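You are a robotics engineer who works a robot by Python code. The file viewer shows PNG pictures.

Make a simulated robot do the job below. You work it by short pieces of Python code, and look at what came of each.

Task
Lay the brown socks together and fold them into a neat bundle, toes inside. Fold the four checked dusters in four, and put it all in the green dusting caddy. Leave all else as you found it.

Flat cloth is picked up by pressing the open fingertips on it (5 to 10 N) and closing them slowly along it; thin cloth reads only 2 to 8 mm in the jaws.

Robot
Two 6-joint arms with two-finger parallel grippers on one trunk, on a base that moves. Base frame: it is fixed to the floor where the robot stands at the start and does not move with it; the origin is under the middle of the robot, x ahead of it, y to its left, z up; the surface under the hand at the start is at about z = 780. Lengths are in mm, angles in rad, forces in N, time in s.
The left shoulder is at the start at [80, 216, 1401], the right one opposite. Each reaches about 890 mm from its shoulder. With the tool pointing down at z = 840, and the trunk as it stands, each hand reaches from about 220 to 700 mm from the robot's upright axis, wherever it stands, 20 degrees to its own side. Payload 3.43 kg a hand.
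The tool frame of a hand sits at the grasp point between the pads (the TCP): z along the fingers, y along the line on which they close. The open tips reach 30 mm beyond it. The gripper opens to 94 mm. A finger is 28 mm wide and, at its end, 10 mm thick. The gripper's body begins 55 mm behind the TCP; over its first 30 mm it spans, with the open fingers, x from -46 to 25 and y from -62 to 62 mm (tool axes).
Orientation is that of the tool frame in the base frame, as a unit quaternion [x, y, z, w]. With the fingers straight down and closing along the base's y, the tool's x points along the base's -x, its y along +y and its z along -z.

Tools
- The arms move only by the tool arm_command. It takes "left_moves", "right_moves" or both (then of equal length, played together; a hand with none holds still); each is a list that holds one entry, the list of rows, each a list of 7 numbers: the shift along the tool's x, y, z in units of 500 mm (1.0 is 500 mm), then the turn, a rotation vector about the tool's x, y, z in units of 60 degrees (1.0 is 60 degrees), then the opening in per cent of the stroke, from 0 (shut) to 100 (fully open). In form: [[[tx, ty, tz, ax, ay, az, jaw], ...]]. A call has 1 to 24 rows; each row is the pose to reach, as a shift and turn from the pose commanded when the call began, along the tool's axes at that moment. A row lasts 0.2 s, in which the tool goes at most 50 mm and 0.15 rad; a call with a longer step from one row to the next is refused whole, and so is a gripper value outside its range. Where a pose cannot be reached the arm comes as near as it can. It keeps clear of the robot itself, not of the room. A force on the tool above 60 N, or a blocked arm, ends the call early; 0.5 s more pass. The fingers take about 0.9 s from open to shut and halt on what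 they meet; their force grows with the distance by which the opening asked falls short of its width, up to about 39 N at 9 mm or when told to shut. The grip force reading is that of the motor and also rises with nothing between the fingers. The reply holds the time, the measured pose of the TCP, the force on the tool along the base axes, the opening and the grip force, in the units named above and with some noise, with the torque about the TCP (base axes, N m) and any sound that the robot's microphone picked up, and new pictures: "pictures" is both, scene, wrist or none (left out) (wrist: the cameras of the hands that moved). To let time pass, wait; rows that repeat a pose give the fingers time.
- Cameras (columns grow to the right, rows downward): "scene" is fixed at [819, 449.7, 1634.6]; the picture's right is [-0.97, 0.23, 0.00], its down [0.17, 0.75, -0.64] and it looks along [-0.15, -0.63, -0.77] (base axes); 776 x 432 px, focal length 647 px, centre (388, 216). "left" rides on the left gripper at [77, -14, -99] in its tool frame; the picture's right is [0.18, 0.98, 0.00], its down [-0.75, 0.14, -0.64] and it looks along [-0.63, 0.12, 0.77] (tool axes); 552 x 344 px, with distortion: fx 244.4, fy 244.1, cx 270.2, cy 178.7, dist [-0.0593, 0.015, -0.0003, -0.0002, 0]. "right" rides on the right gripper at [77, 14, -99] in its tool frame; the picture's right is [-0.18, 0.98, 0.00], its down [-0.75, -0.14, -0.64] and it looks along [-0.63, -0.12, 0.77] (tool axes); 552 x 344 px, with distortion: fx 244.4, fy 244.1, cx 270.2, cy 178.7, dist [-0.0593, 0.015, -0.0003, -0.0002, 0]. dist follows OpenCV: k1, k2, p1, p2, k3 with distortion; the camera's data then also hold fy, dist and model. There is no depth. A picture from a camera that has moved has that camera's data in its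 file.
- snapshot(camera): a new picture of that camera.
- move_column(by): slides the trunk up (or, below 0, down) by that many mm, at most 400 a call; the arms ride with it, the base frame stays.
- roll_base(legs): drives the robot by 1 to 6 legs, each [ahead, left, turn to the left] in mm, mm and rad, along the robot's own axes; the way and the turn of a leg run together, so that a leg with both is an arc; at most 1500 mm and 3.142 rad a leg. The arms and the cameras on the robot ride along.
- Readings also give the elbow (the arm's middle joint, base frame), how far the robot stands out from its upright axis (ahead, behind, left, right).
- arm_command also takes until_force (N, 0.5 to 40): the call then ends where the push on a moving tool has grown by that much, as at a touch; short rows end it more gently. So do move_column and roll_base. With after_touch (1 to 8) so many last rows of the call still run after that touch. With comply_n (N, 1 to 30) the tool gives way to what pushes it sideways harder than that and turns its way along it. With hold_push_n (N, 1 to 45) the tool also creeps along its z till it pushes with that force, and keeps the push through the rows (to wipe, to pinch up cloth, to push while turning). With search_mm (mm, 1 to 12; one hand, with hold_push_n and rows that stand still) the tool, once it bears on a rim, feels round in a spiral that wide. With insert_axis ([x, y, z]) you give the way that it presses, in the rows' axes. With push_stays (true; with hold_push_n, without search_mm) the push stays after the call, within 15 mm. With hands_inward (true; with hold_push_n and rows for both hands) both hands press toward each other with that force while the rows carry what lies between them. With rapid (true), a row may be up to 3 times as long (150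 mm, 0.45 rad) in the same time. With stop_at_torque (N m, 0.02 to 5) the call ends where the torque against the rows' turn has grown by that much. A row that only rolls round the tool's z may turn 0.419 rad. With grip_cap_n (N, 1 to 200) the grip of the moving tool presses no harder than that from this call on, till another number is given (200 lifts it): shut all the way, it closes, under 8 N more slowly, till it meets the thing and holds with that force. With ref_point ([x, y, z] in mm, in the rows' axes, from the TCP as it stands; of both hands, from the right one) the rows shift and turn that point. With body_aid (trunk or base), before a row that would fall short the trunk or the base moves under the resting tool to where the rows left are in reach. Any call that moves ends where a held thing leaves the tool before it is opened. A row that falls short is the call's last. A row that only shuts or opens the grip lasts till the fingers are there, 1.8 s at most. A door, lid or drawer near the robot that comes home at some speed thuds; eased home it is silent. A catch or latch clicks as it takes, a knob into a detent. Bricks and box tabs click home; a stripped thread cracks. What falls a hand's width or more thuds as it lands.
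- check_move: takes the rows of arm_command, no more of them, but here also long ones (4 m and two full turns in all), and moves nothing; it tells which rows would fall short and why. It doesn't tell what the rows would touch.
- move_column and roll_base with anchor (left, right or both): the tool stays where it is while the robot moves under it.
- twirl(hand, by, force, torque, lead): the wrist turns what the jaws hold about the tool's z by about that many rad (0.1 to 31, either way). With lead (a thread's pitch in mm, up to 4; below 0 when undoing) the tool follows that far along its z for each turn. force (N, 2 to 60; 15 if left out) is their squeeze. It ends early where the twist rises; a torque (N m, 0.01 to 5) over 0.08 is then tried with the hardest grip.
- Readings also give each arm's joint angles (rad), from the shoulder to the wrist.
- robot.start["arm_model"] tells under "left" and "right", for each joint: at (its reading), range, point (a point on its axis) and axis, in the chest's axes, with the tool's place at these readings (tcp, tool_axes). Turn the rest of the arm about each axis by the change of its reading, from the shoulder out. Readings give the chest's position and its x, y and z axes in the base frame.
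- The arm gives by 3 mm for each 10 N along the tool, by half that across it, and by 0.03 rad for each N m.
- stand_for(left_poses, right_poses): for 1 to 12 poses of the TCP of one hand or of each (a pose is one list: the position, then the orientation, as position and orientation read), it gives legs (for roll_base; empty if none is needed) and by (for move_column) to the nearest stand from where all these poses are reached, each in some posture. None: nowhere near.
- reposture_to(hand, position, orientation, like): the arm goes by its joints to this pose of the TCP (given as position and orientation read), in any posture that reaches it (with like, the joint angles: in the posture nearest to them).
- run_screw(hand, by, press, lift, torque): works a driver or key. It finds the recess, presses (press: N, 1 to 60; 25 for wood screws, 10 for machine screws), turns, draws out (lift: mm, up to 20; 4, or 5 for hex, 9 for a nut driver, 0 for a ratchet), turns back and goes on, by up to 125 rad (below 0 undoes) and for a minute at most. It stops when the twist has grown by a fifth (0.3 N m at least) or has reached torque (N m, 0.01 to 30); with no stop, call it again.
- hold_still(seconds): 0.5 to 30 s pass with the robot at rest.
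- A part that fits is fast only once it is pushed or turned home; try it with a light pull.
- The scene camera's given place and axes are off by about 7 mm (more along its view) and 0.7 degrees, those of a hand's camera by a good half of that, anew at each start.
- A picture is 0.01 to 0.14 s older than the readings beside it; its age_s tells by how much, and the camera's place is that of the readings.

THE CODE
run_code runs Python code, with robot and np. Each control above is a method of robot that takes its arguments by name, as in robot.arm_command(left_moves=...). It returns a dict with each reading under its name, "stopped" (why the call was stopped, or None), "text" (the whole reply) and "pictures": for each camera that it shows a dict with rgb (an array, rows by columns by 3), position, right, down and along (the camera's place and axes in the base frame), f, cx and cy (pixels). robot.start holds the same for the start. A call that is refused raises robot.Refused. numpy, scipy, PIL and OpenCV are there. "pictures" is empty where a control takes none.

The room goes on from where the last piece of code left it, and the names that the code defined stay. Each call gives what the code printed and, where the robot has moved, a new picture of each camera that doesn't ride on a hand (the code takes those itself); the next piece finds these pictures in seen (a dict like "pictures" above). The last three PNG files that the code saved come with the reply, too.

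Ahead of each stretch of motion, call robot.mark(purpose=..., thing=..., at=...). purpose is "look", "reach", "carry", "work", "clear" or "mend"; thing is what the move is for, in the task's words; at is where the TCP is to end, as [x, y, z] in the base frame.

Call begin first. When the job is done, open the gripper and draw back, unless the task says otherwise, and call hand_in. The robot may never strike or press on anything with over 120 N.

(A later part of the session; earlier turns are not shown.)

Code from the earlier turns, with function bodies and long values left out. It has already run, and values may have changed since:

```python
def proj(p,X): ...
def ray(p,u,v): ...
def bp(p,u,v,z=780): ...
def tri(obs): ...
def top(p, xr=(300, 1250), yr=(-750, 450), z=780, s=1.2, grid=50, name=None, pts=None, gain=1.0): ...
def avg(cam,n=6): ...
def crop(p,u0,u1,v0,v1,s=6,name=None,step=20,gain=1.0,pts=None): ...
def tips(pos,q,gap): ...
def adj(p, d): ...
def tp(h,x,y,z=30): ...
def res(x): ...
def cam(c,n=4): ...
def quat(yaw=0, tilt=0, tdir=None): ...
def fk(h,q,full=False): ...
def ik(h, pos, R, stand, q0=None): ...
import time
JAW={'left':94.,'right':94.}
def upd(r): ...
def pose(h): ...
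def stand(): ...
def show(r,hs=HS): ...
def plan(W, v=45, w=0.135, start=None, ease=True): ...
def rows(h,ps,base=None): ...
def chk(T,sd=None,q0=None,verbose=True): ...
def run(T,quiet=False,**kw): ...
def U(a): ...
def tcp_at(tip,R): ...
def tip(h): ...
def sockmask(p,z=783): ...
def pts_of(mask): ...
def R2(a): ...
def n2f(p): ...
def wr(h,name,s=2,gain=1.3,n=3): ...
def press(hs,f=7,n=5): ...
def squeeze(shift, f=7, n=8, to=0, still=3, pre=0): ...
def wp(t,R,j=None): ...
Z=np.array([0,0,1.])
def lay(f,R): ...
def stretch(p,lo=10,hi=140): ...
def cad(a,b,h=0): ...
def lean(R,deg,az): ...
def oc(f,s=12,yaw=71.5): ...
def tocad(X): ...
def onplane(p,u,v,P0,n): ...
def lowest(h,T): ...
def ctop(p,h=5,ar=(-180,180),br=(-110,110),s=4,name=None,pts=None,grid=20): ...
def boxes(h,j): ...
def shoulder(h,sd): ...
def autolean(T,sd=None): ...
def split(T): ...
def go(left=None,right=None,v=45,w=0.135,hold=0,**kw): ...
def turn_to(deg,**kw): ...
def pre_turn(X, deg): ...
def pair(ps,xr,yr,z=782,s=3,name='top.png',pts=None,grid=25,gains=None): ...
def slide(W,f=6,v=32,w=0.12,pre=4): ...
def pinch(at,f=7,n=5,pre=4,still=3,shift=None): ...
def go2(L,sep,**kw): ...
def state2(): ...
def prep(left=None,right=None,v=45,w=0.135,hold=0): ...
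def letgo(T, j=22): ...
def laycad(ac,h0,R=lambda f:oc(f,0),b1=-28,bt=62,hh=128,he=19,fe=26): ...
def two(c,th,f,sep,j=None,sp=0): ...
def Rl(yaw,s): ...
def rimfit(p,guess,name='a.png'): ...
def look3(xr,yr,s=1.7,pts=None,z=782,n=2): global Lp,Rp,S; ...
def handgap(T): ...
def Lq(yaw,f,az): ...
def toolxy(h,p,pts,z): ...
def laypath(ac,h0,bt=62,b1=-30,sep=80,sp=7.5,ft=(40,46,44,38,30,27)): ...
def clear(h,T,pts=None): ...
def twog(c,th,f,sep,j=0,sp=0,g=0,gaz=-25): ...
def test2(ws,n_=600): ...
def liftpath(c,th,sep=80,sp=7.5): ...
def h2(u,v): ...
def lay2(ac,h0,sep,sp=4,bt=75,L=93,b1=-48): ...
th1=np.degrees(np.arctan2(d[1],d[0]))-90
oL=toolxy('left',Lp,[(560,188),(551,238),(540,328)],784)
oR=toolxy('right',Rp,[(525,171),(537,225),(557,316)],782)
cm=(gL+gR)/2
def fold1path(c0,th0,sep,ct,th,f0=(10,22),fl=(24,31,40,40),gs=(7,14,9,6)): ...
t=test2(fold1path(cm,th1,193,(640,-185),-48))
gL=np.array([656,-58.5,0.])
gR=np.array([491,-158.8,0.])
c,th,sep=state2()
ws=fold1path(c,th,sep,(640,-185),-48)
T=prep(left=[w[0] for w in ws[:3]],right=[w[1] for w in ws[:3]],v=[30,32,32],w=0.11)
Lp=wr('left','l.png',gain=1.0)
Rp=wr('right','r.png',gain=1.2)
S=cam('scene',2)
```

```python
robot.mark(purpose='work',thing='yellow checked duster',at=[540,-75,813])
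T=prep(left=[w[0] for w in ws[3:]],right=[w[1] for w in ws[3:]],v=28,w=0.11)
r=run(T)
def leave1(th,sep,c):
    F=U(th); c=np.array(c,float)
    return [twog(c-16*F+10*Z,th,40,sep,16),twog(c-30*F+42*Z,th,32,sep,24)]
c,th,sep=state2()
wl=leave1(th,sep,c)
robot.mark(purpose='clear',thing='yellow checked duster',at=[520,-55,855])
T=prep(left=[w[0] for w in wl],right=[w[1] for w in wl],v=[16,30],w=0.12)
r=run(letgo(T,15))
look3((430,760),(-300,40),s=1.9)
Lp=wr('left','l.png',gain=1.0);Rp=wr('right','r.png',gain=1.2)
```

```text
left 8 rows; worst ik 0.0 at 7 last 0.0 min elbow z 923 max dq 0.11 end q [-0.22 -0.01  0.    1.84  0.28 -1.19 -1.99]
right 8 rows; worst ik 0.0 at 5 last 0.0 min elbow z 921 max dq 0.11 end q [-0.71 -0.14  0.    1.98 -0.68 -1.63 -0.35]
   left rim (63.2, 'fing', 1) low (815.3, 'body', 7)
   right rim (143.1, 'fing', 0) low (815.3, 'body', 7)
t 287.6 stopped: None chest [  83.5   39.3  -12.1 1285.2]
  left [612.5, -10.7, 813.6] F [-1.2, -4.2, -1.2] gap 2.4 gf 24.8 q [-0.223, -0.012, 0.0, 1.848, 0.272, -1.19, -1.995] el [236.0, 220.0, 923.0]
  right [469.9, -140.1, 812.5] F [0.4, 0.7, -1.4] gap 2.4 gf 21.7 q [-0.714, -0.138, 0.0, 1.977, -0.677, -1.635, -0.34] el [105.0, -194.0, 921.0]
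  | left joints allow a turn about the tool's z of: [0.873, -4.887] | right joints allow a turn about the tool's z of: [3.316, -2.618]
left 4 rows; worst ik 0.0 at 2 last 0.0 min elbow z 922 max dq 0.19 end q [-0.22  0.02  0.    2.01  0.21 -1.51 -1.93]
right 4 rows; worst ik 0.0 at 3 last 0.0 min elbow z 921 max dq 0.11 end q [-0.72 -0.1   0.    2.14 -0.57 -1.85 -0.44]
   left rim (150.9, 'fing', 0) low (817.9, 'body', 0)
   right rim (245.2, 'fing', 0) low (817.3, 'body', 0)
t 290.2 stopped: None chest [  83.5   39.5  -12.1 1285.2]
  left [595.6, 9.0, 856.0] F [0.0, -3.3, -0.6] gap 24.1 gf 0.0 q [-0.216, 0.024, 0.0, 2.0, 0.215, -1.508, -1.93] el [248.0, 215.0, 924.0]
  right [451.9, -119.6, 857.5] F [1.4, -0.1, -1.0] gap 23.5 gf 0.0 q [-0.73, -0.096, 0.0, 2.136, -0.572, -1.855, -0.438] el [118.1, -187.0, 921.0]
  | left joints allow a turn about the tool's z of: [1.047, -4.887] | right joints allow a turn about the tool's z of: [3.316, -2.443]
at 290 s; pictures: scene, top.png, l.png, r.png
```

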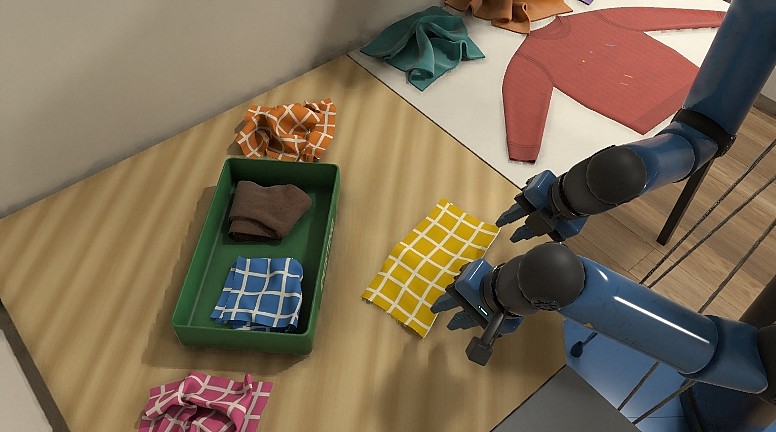

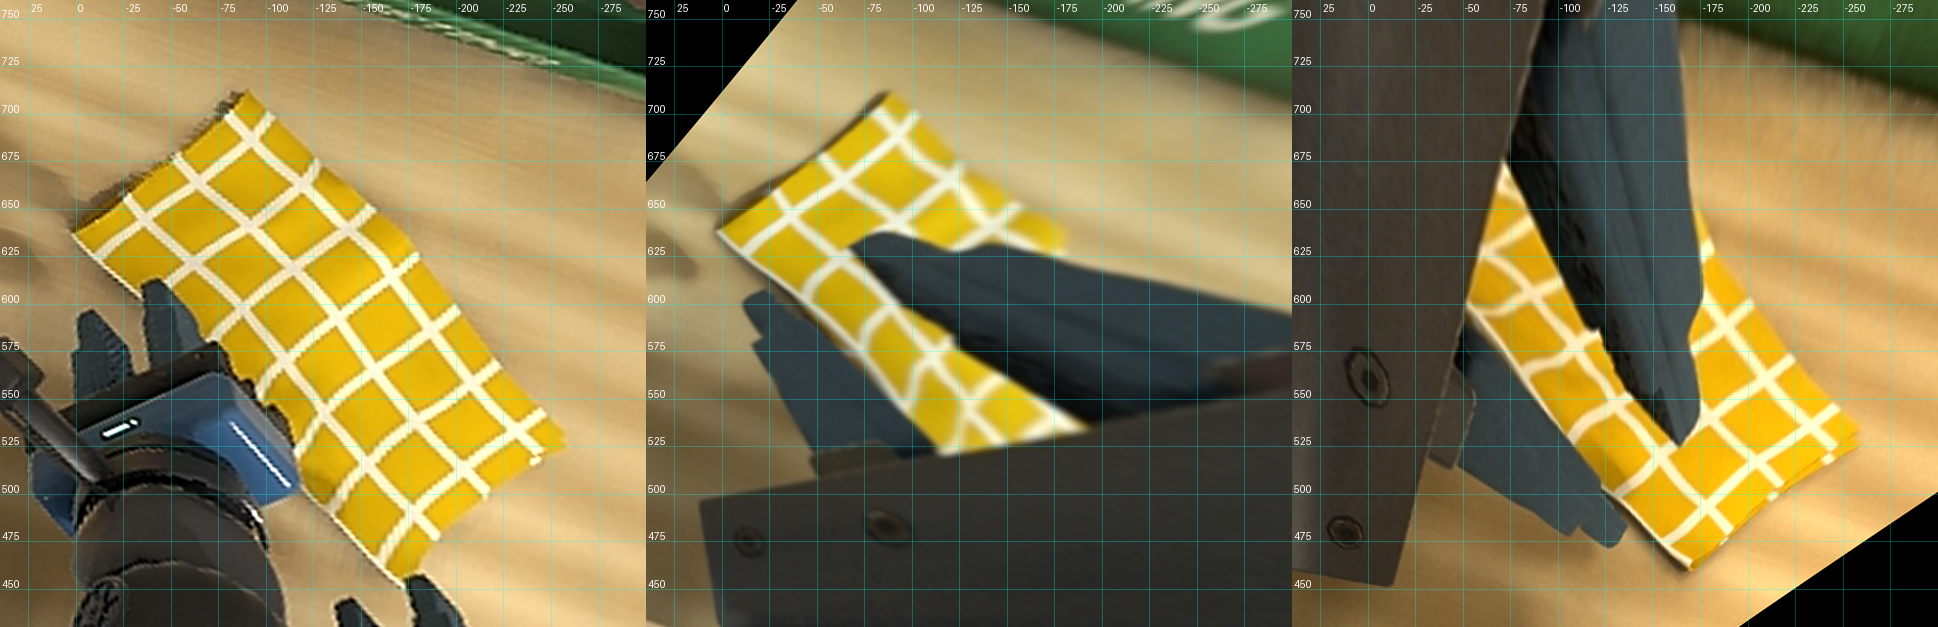

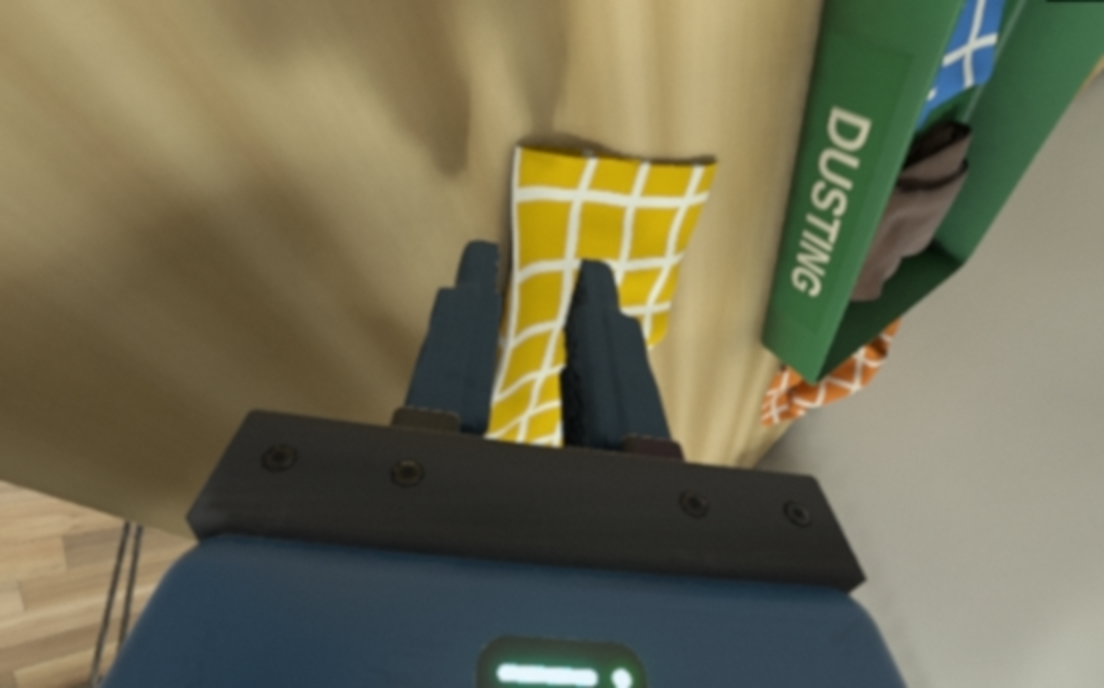

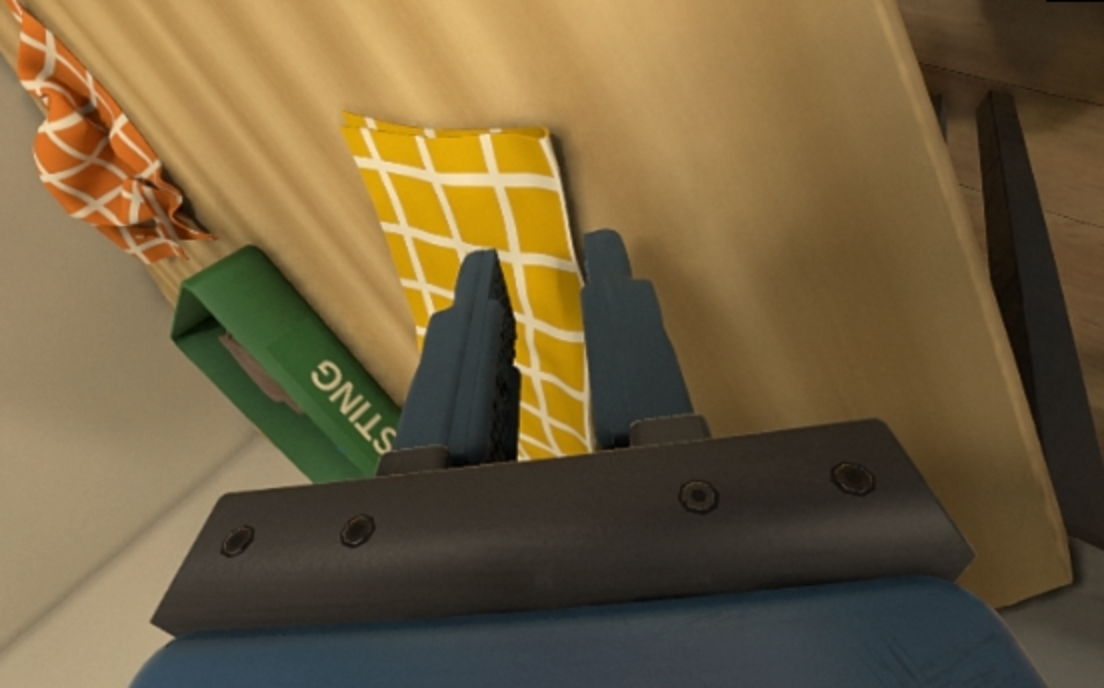

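```python
def approach2(sp_,fr_):
    # sp_: spine end of the middle line (left hand), fr_: open edge end (right hand)
    sp_=np.array([*sp_,780.]);fr_=np.array([*fr_,780.]); d=(fr_-sp_)/np.linalg.norm(fr_-sp_); th=np.degrees(np.arctan2(d[1],d[0]))+90
    a=sp_+9*d; b=sp_+108*d
    RL=lean(quat(th-90),1.5,th-90); RR=lean(quat(th+90),2.5,th+90)
    c,th0,sep0=state2(); m=(a+b)/2
    w1=twog((c+m)/2*[1,1,0]+845*Z,(th0+th)/2-5,14,160,40,0,3,-10)
    w2=twog(m+42*Z,th-8,2,112,50,2)
    T=prep(left=[w1[0],w2[0],wp(a+16*Z,RL,50)],right=[w1[1],w2[1],wp(b+22*Z,RR,50)],v=[45,45,25],w=0.145)
    g=handgap(T); print(g,th); assert g[0]>4
    return T,th,d
T,th2,d2=approach2((552,-80),(627,-175))
robot.mark(purpose='reach',thing='yellow checked duster',at=[558,-87,826])
r=run(T)
Lp=wr('left','l.png',gain=1.0);Rp=wr('right','r.png',gain=1.2)
```

```text
left 13 rows; worst ik 0.0 at 5 last 0.0 min elbow z 924 max dq 0.17 end q [-0.53  0.35  0.    1.57  0.   -1.89 -0.16]
right 13 rows; worst ik 0.0 at 5 last 0.0 min elbow z 921 max dq 0.2 end q [-0.24  0.46  0.    1.41  0.04 -1.9  -2.2 ]
   left rim (160.3, 'body', 12) low (863.4, 'carr', 12)
   right rim (71.8, 'cam', 12) low (869.0, 'carr', 12)
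(10.1, 'wrist', 12) 38.290163192243064
t 293.2 stopped: None chest [  83.4   39.3  -12.1 1285.2]
  left [556.8, -86.5, 825.5] F [0.0, 0.2, -0.6] gap 49.3 gf 0.0 q [-0.529, 0.347, 0.0, 1.571, 0.003, -1.894, -0.162] el [323.0, 127.0, 957.0]
  right [619.7, -166.1, 832.3] F [-2.6, 0.1, 0.1] gap 49.3 gf 0.1 q [-0.241, 0.463, 0.0, 1.412, 0.037, -1.901, -2.197] el [311.0, -182.0, 978.0]
  | left joints allow a turn about the tool's z of: [2.793, -3.142] | right joints allow a turn about the tool's z of: [2.443, -0.698]
at 293 s; pictures: scene, l.png, r.png
```

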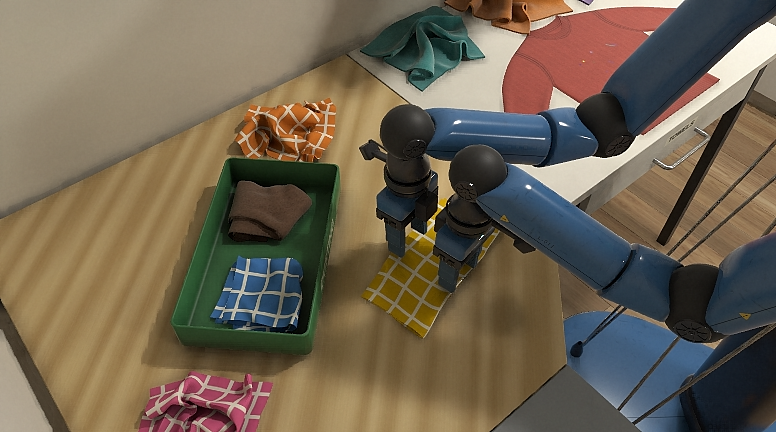

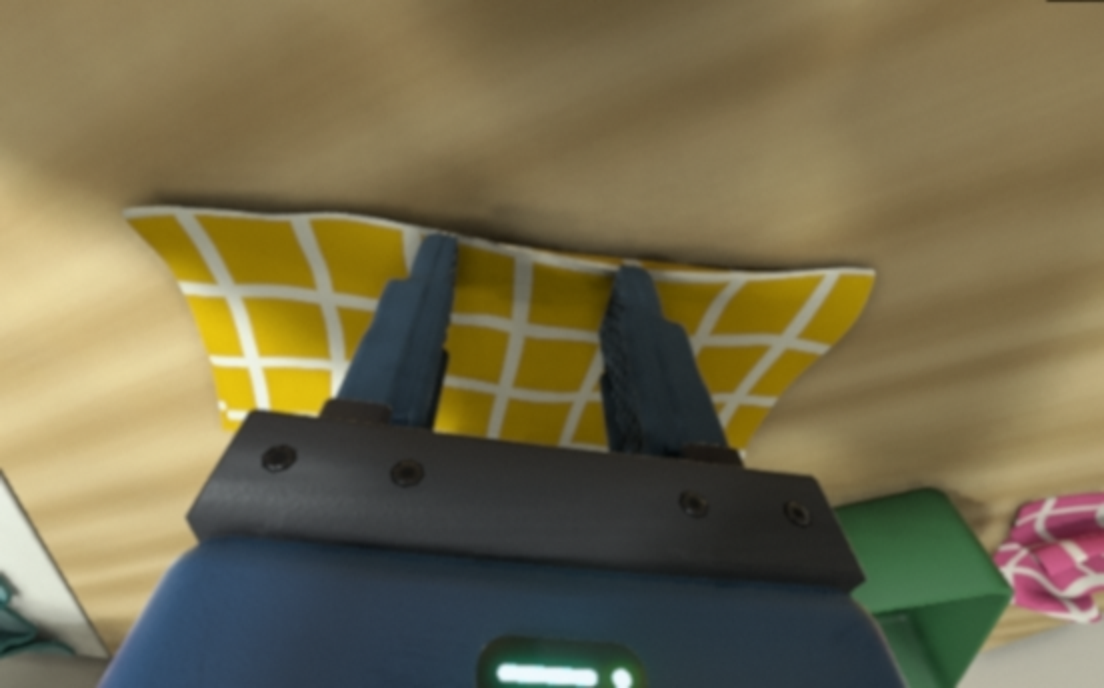

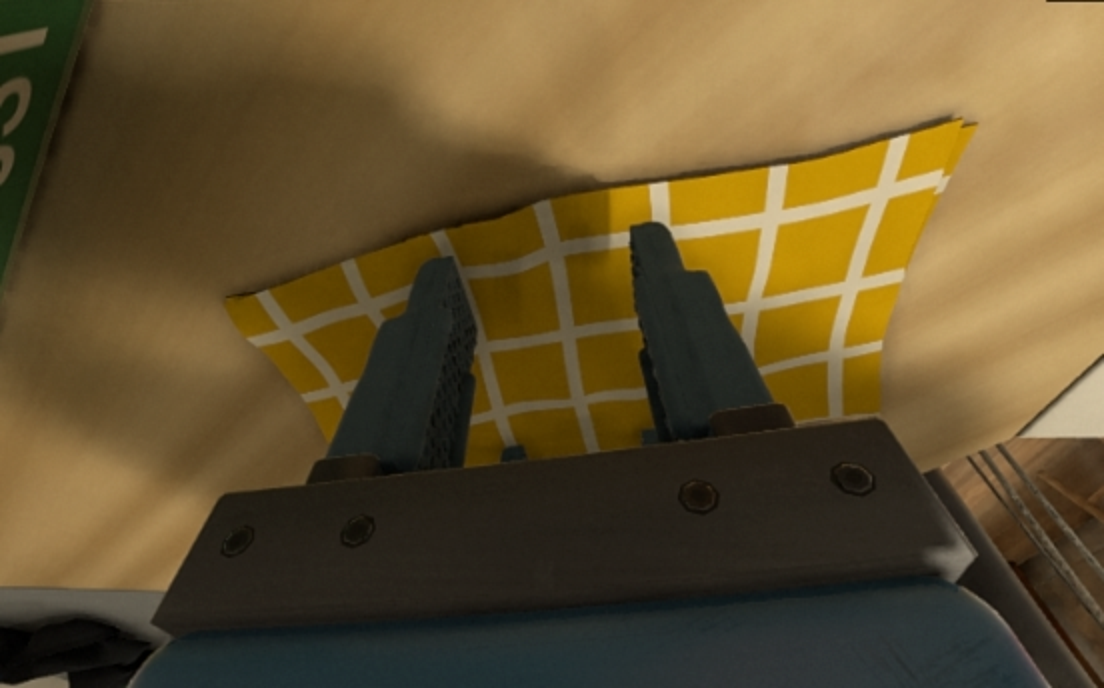

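```python
oL=toolxy('left',Lp,[(525,253),(518,328),(504,392)],786);oR=toolxy('right',Rp,[(541,202),(555,252),(568,334)],785)
for o in oL+oR: print(o)
```

```text
(array([550.5, -84.4, 786. ]), array([ 6.5, -3.7, 39.4]))
(array([ 571.7, -107.2,  786. ]), array([-24.5,  -1.2,  40.1]))
(array([ 592.4, -134.3,  786. ]), array([-58.6,  -1.8,  40.9]))
(array([ 629.5, -179.3,  785. ]), array([18.5,  0.5, 46.5]))
(array([ 617.5, -166.2,  785. ]), array([ 0.8,  1.8, 47.3]))
(array([ 596.6, -138.1,  785. ]), array([-34.2,   0.9,  48.9]))
at 293 s; pictures: none, as the robot has not moved
```

```python
def spinepinch(xy,xyR,th):
    robot.mark(purpose='work',thing=THING,at=[xy[0],xy[1],812])
    p,R=pose('left'); X=np.array([xy[0],xy[1],815.]); j0=JAW['left']
    ps=[(X+4*Z,R,j0)]+[(X,R,j0)]*3+[(X,R,j0*(1-i/7)) for i in range(1,8)]+[(X,R,0)]*4
    r=upd(robot.arm_command(left_moves=[rows('left',ps)],hold_push_n=9)); JAW['left']=0; show(r,['left'])
    tl=tip('left'); tr=np.array([xyR[0],xyR[1],790.]); RRq=lean(quat(th+90),0.5,th+90)
    T=prep(left=[wp(tl+8*Z,lean(quat(th-90),6,th-90),0),wp(tl+14*Z,lean(quat(th-90),8,th-90),0)],right=[wp(tr+6*Z,lean(quat(th+90),1,th+90),52),wp(tr,RRq,52)],v=14)
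    g=handgap(T); print(g); assert g[0]>3
    return run(T)
THING='yellow checked duster'
r=spinepinch((556.3,-90.6),(617,-164.5),th2)
Lp=wr('left','l.png',gain=1.0);Rp=wr('right','r.png',gain=1.2)
```

```text
t 301.9 stopped: None chest [  82.7   39.5  -12.1 1285.3]
  left [557.2, -91.0, 811.9] F [0.2, -0.7, 9.2] gap 3.4 gf 9.1 q [-0.534, 0.346, 0.0, 1.529, 0.007, -1.845, -0.157] el [323.0, 127.0, 957.0]
  | left joints allow a turn about the tool's z of: [2.793, -3.142]
left 3 rows; worst ik 0.0 at 2 last 0.0 min elbow z 948 max dq 0.06 end q [-0.52  0.29  0.    1.65  0.02 -1.8  -0.16]
right 3 rows; worst ik 0.0 at 0 last 0.0 min elbow z 973 max dq 0.02 end q [-0.25  0.44  0.    1.41  0.01 -1.85 -2.19]
   left rim (160.0, 'body', 0) low (852.3, 'carr', 0)
   right rim (66.9, 'cam', 2) low (857.8, 'carr', 2)
(10.7, 'wrist', 0)
t 302.9 stopped: None chest [  83.7   39.3  -12.1 1285.2]
  left [555.0, -88.2, 822.1] F [-0.3, -1.0, -1.1] gap 3.4 gf 9.3 q [-0.527, 0.283, 0.0, 1.649, 0.021, -1.799, -0.157] el [308.0, 142.0, 948.0]
  right [617.8, -164.8, 819.9] F [-0.5, 0.1, -1.3] gap 52.4 gf 0.2 q [-0.257, 0.436, 0.0, 1.415, 0.003, -1.855, -2.19] el [303.0, -180.0, 973.0]
  | left joints allow a turn about the tool's z of: [2.793, -1.745] | right joints allow a turn about the tool's z of: [5.061, -0.698]
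at 303 s; pictures: scene, l.png, r.png
```

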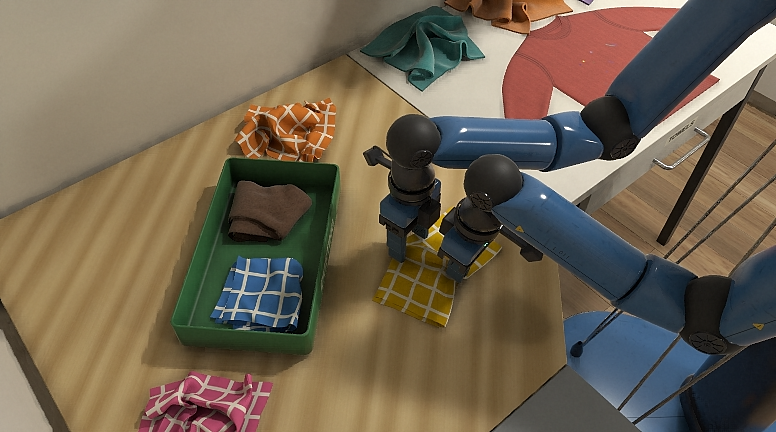

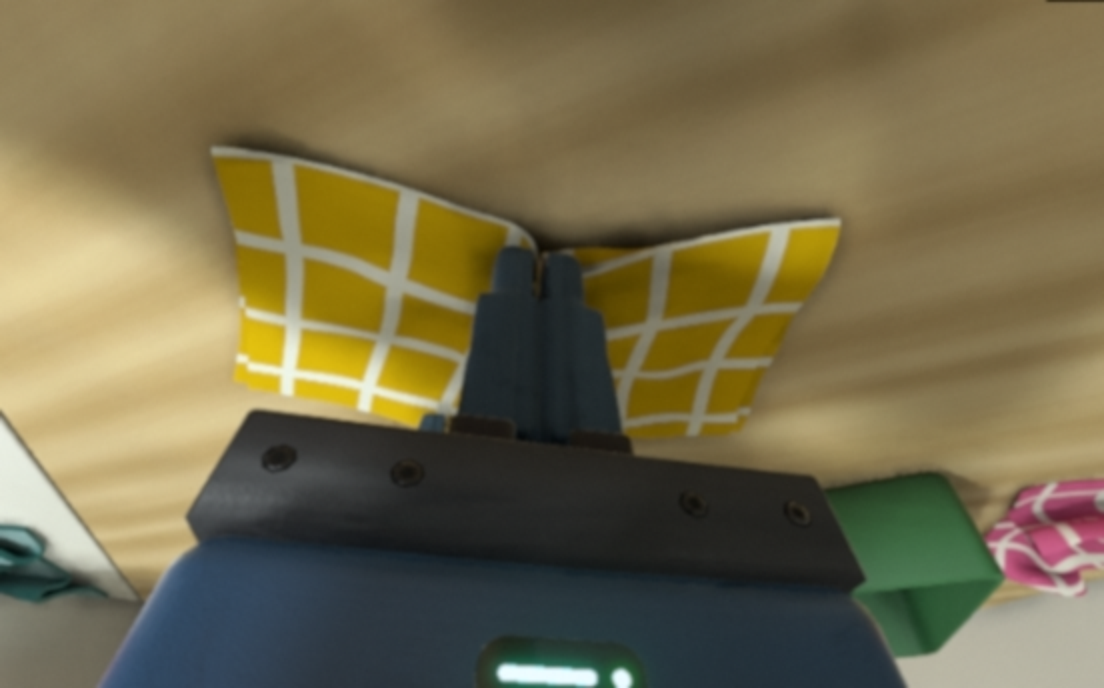

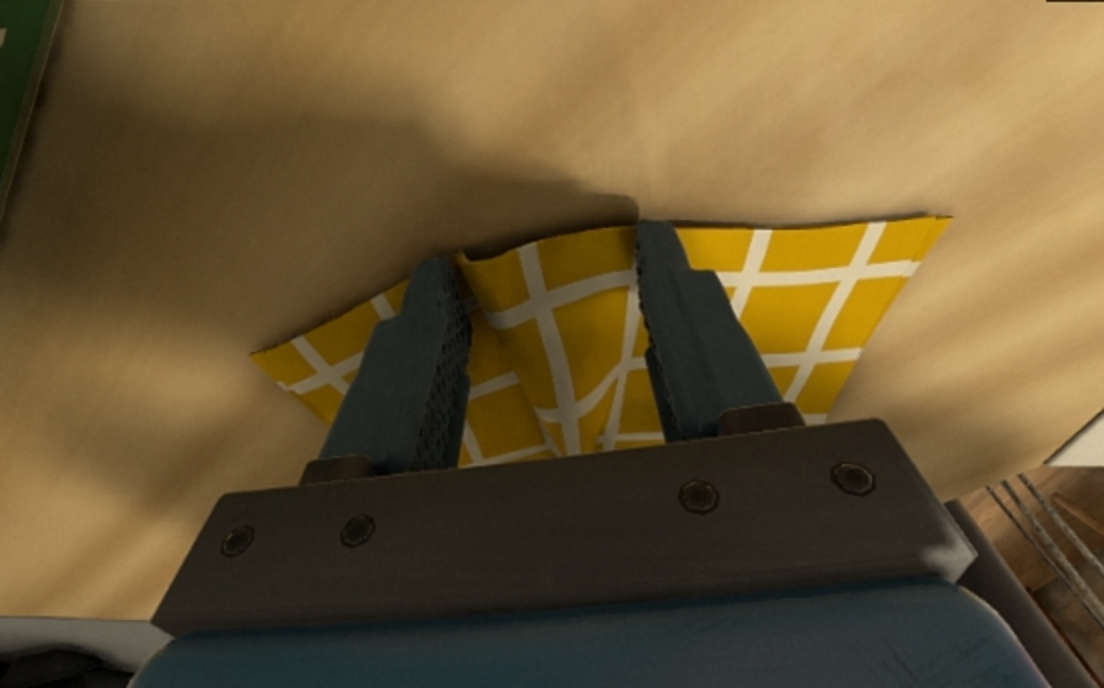

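```python
robot.mark(purpose='work',thing=THING,at=[616,-163,812])
R_before=cam('right',2);S_before=cam('scene',2)
r=pinch({'right':[616.5,-163,815]},f=10,n=8,pre=4,still=4)
Rp=wr('right','r.png',gain=1.2); S=cam('scene',3)
pair([R_before,Rp,S_before,S],(450,720),(-270,0),z=782,s=1.8)
```

```text
t 308.3 stopped: None chest [  82.8   39.6  -12.1 1285.2]
  right [616.8, -162.6, 812.5] F [-1.6, -0.9, 9.2] gap 8.5 gf 38.7 q [-0.257, 0.431, 0.0, 1.4, 0.009, -1.831, -2.19] el [301.0, -179.0, 971.0]
  | right joints allow a turn about the tool's z of: [5.061, -0.698]
at 308 s; pictures: scene, r.png, top.png
```

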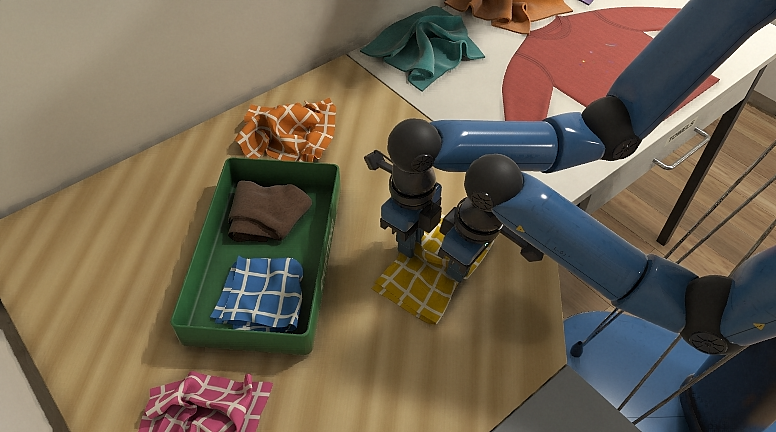

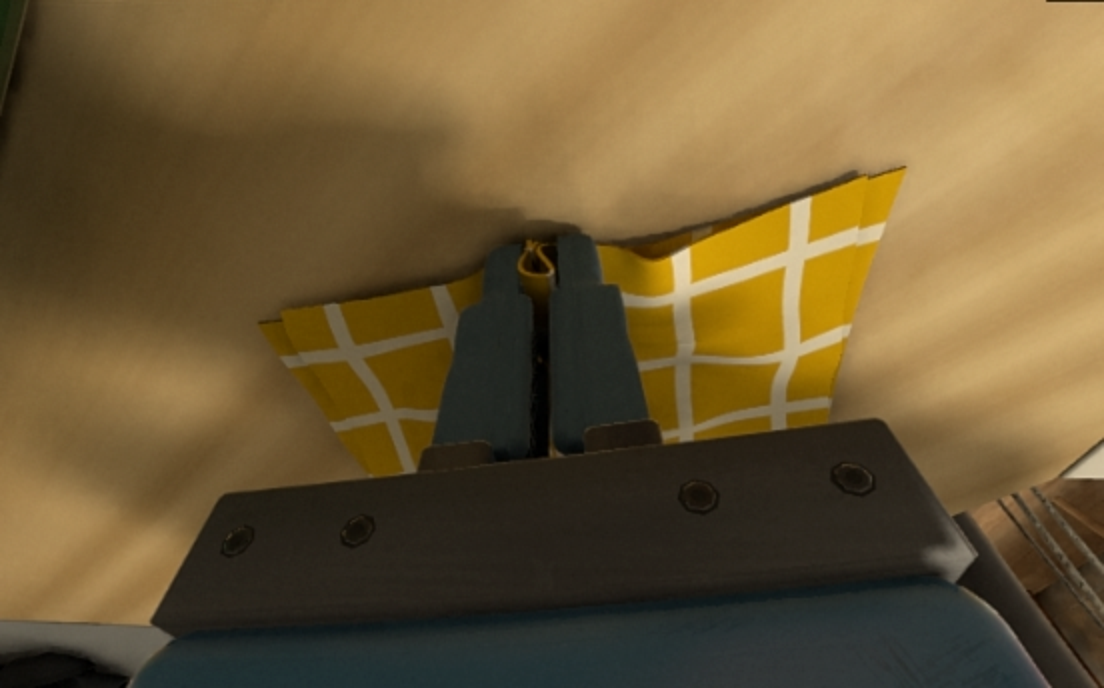

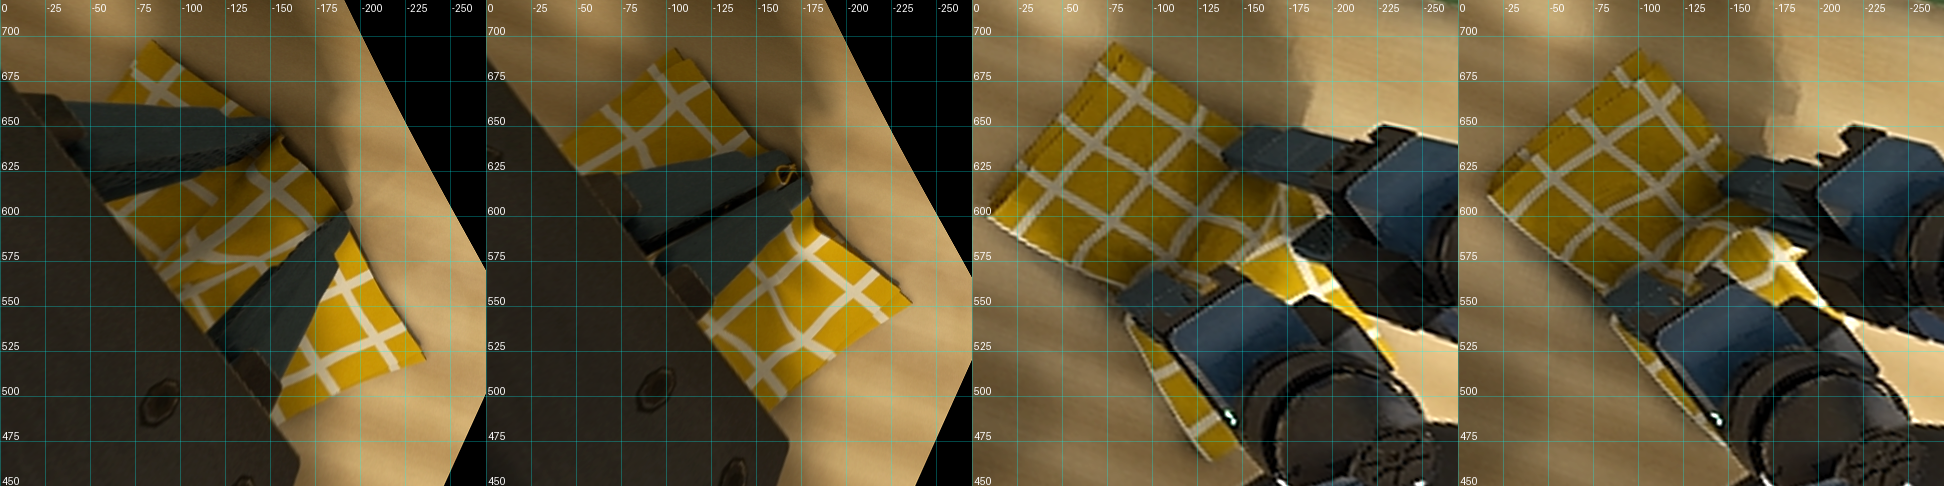

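```python
def carry2(h0,ac=68,extra=2):
    c,th,sep=state2(); print(c,th,sep); c2=np.array([c[0],c[1],780.]); s2=sep+extra
    robot.mark(purpose='carry',thing=THING,at=list(map(float,cad(ac,50,h0+140))))
    mid=(c2+cad(ac,-40,0))/2; mid[2]=958
    ws=liftpath(c2,th,s2,4)+[twog(mid,(th-18.5)/2-6,26,s2,0,4,6),two(cad(ac,35,max(h0+150,178)),-18.5,41,s2,0,4),two(cad(ac,66,h0+118),-18.5,48,s2,0,4)]
    T=prep(left=[w[0] for w in ws],right=[w[1] for w in ws],v=[28,30,34,34,28],w=0.115)
    g=handgap(T); print(g); assert g[0]>3
    r=run(T); time.sleep(0.6); return s2
SEP2=carry2(14)
Lp=wr('left','l.png',gain=1.1);Rp=wr('right','r.png',gain=1.4);S=cam('scene',3);crop(S,150,380,140,370,s=4,name='s.png',step=0,gain=1.3)
```

```text
[ 586.93 -126.72  787.49] 39.98395266956757 93.49824994863104
left 19 rows; worst ik 0.0 at 18 last 0.0 min elbow z 944 max dq 0.19 end q [-0.22  0.95  0.    0.62 -0.02 -0.74 -1.49]
right 19 rows; worst ik 0.0 at 6 last 0.0 min elbow z 960 max dq 0.18 end q [-0.27  0.91  0.    0.72 -0.29 -0.83 -1.12]
   left rim (66.4, 'fing', 18) low (869.3, 'carr', 0)
   right rim (69.4, 'fing', 18) low (866.7, 'carr', 0)
(14.2, 'back', 0)
t 313.1 stopped: None chest [  83.8   39.3  -12.1 1285.2]
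  left [922.6, -94.5, 933.2] F [-1.5, -2.9, -1.6] gap 3.4 gf 8.4 q [-0.222, 0.955, 0.0, 0.623, -0.012, -0.74, -1.492] el [495.0, 101.0, 1106.0]
  right [890.3, -188.1, 927.7] F [-1.2, -1.9, -0.2] gap 8.2 gf 39.1 q [-0.267, 0.902, 0.0, 0.709, -0.295, -0.815, -1.112] el [423.0, -171.0, 1090.0]
  | left joints allow a turn about the tool's z of: [1.396, -2.618] | right joints allow a turn about the tool's z of: [4.014, -1.745]
at 314 s; pictures: scene, l.png, r.png, s.png
```

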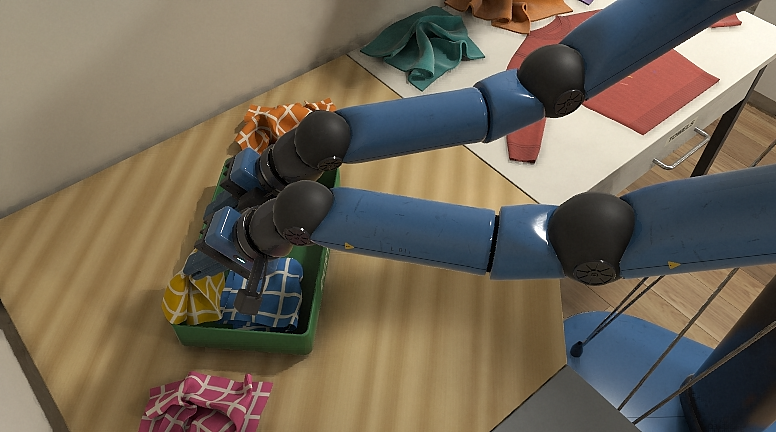

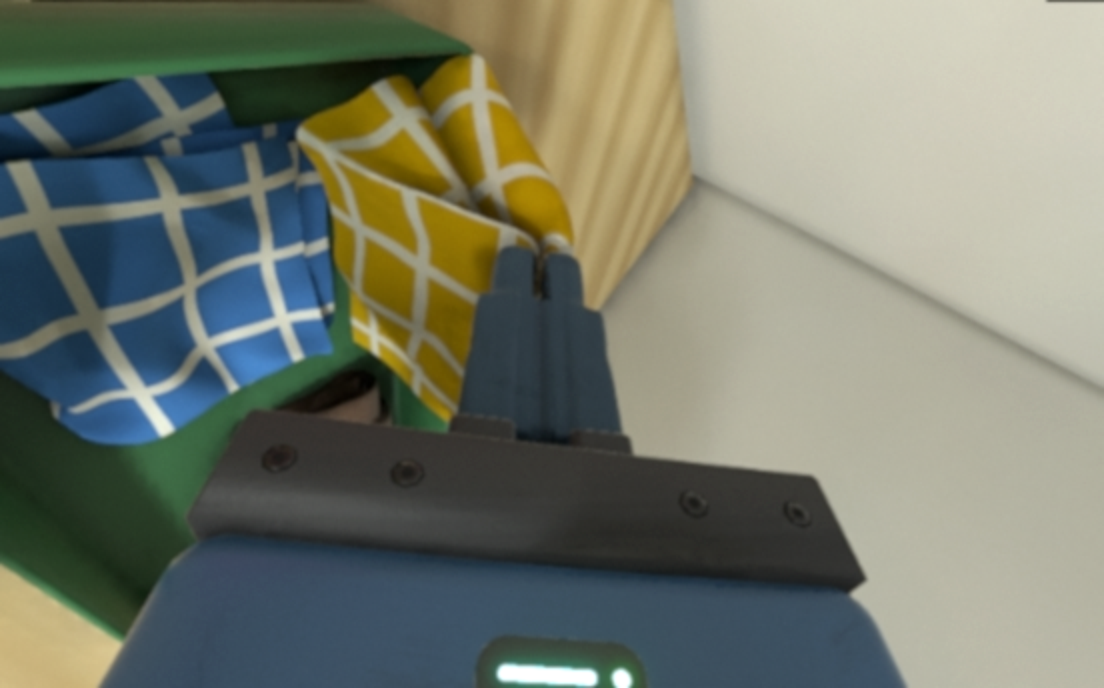

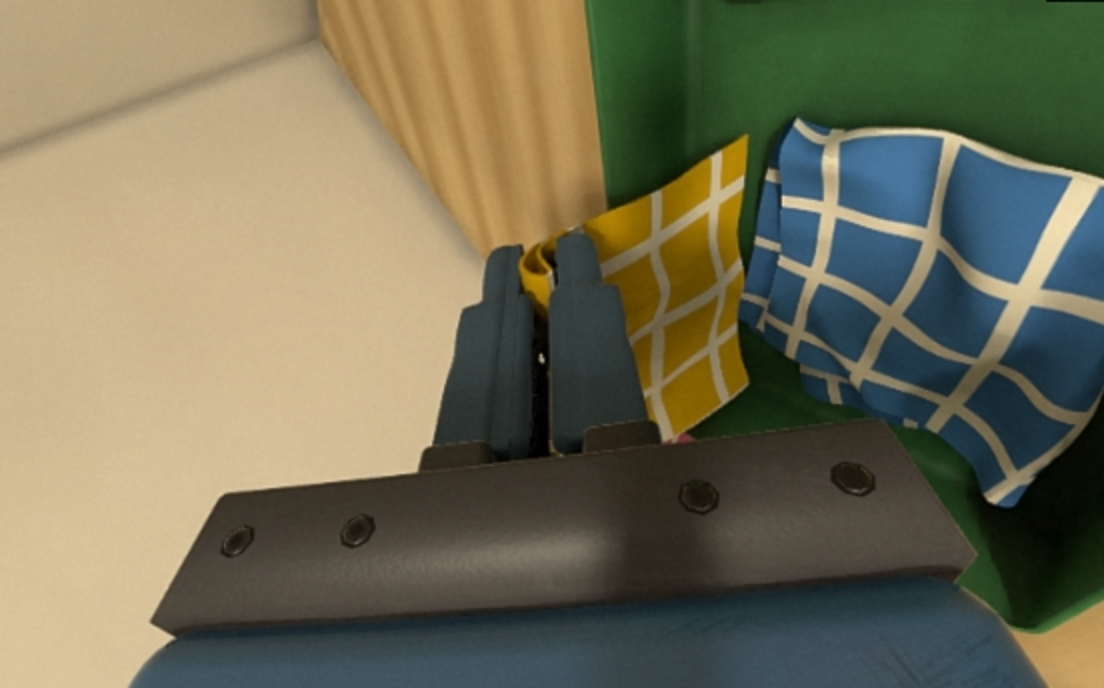

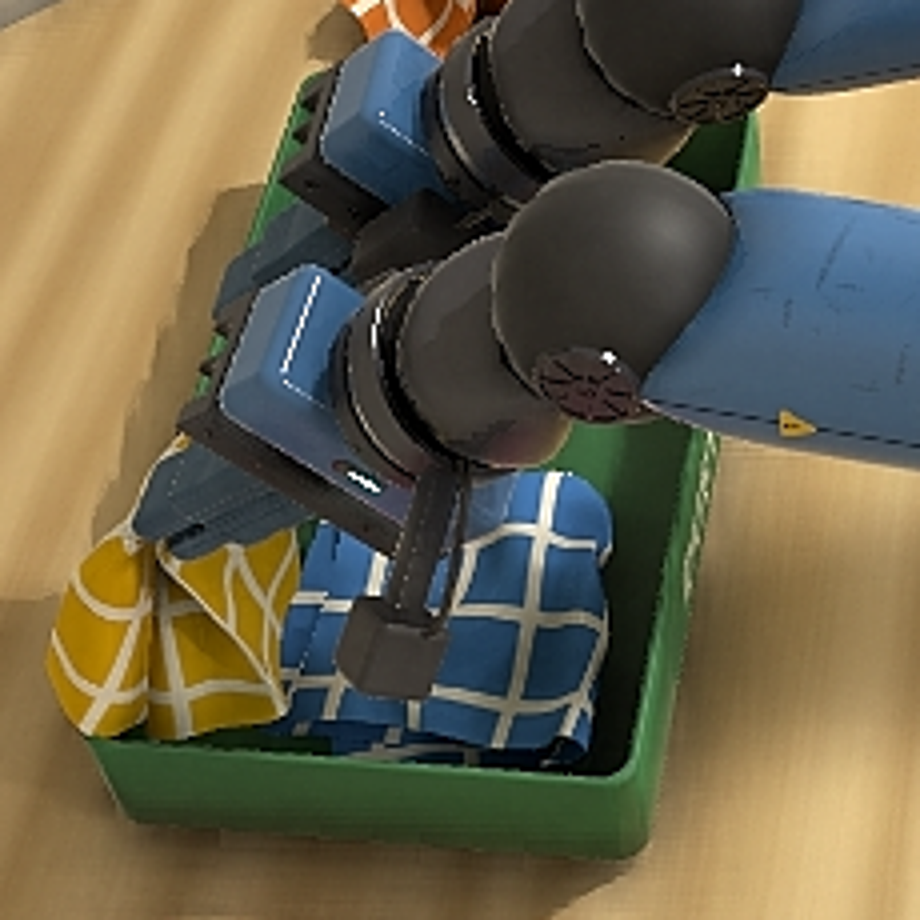

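```python
def sc(u,v): return (150+u/4-.4,140+v/4-.4)
for nm,obs in (('near spine',[(Lp,*h2(298,132)),(Rp,*h2(748,385))]),('near spine s',[(Lp,*h2(298,132)),(S,*sc(288,708))]),('near free',[(Lp,*h2(353,340)),(Rp,*h2(746,135))]),('far spine',[(Lp,*h2(476,56)),(S,*sc(88,735))]),('mid',[(Lp,*h2(380,83)),(S,*sc(183,738))])):
    X,e=tri(obs); print(nm,np.round(tocad(X)),np.round(e,1))
print(np.round(tocad(tip('left'))),np.round(tocad(tip('right'))))
# blue heights
for nm,obs in (('blue line3x3',[(Lp,*h2(143,400)),(Rp,*h2(1060,300))]),('blue far spine',[(Lp,*h2(331,352)),(Rp,*h2(797,120))])):
    X,e=tri(obs); print(nm,np.round(tocad(X)),np.round(e,1))
for nm,obs in (('b1',[(Rp,*h2(1020,297)),(S,*sc(540,535))]),('b2',[(Rp,*h2(931,237)),(S,*sc(472,541))]),('b3',[(Lp,*h2(98,318)),(S,*sc(535,610))])):
    X,e=tri(obs); print(nm,np.round(tocad(X)),np.round(e,1))
```

```text
near spine [131.  44.  34.] [0.2 0.2]
near spine s [144.  30.  60.] [1.7 1.7]
near free [13. 62. 24.] [1.2 1.2]
far spine [164.  94.  65.] [2. 2.]
mid [150.  69.  44.] [2. 2.]
[114.  67. 131.] [ 19.  66. 126.]
blue line3x3 [ 40. -38.  33.] [3.3 3.3]
blue far spine [ 7. 49. 20.] [1.1 1.1]
b1 [ 44. -35.  30.] [2.7 2.7]
b2 [40. -6. 16.] [2.9 2.9]
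b3 [ 51. -33. -12.] [0.3 0.3]
at 314 s; pictures: none, as the robot has not moved
```

```python
def lay2(ac0,ac1,h0,sep,sp=4,bt=74,L=96,b1=-46,he=32):
    th=-18.5; b0=b1+L
    P=[(ac0,bt,h0+L-2,50),(ac0,b0,h0+L-1,46)]+[(ac0+(ac1-ac0)*k,b0-L*np.sin(np.radians(a)),max(he+6,h0+L*np.cos(np.radians(a))),f) for a,f,k in ((22,40,.3),(45,31,.65),(62,22,.9))]+[(ac1,b1,he,18)]
    return [two(cad(a,b,h),th,f,sep,0,sp) for a,b,h,f in P]
ws=[two(cad(53,66,126),-18.5,48,SEP2,0,4)]+lay2(52,60,10,SEP2)
robot.mark(purpose='work',thing=THING,at=list(map(float,cad(60,-55,60))))
T=prep(left=[w[0] for w in ws],right=[w[1] for w in ws],v=22,w=0.1)
print(handgap(T)); assert handgap(T)[0]>4
r=run(T)
Lp=wr('left','l.png',gain=1.1);Rp=wr('right','r.png',gain=1.5);S=cam('scene',3);crop(S,150,380,140,370,s=4,name='s.png',step=0,gain=1.3)
```

```text
left 10 rows; worst ik 0.0 at 2 last 0.0 min elbow z 1057 max dq 0.23 end q [-0.23  0.91  0.    0.59  0.03 -1.19 -1.47]
right 10 rows; worst ik 0.0 at 7 last 0.0 min elbow z 1044 max dq 0.14 end q [-0.26  0.85  0.    0.73 -0.05 -1.26 -1.2 ]
   left rim (21.3, 'fing', 9) low (869.0, 'carr', 9)
   right rim (21.3, 'fing', 9) low (869.0, 'carr', 9)
(15.6, 'back', 0)
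t 316.2 stopped: None chest [  83.7   39.4  -12.1 1285.2]
  left [826.3, -68.9, 842.3] F [-0.4, -2.1, 0.1] gap 3.4 gf 8.7 q [-0.234, 0.911, 0.0, 0.602, 0.038, -1.187, -1.471] el [486.0, 101.0, 1092.0]
  right [793.7, -163.1, 843.3] F [-1.1, 1.6, 1.1] gap 8.2 gf 38.8 q [-0.262, 0.848, 0.0, 0.73, -0.052, -1.264, -1.199] el [412.0, -173.0, 1073.0]
  | left joints allow a turn about the tool's z of: [1.396, -2.618] | right joints allow a turn about the tool's z of: [2.618, -1.745]
at 316 s; pictures: scene, l.png, r.png, s.png
```

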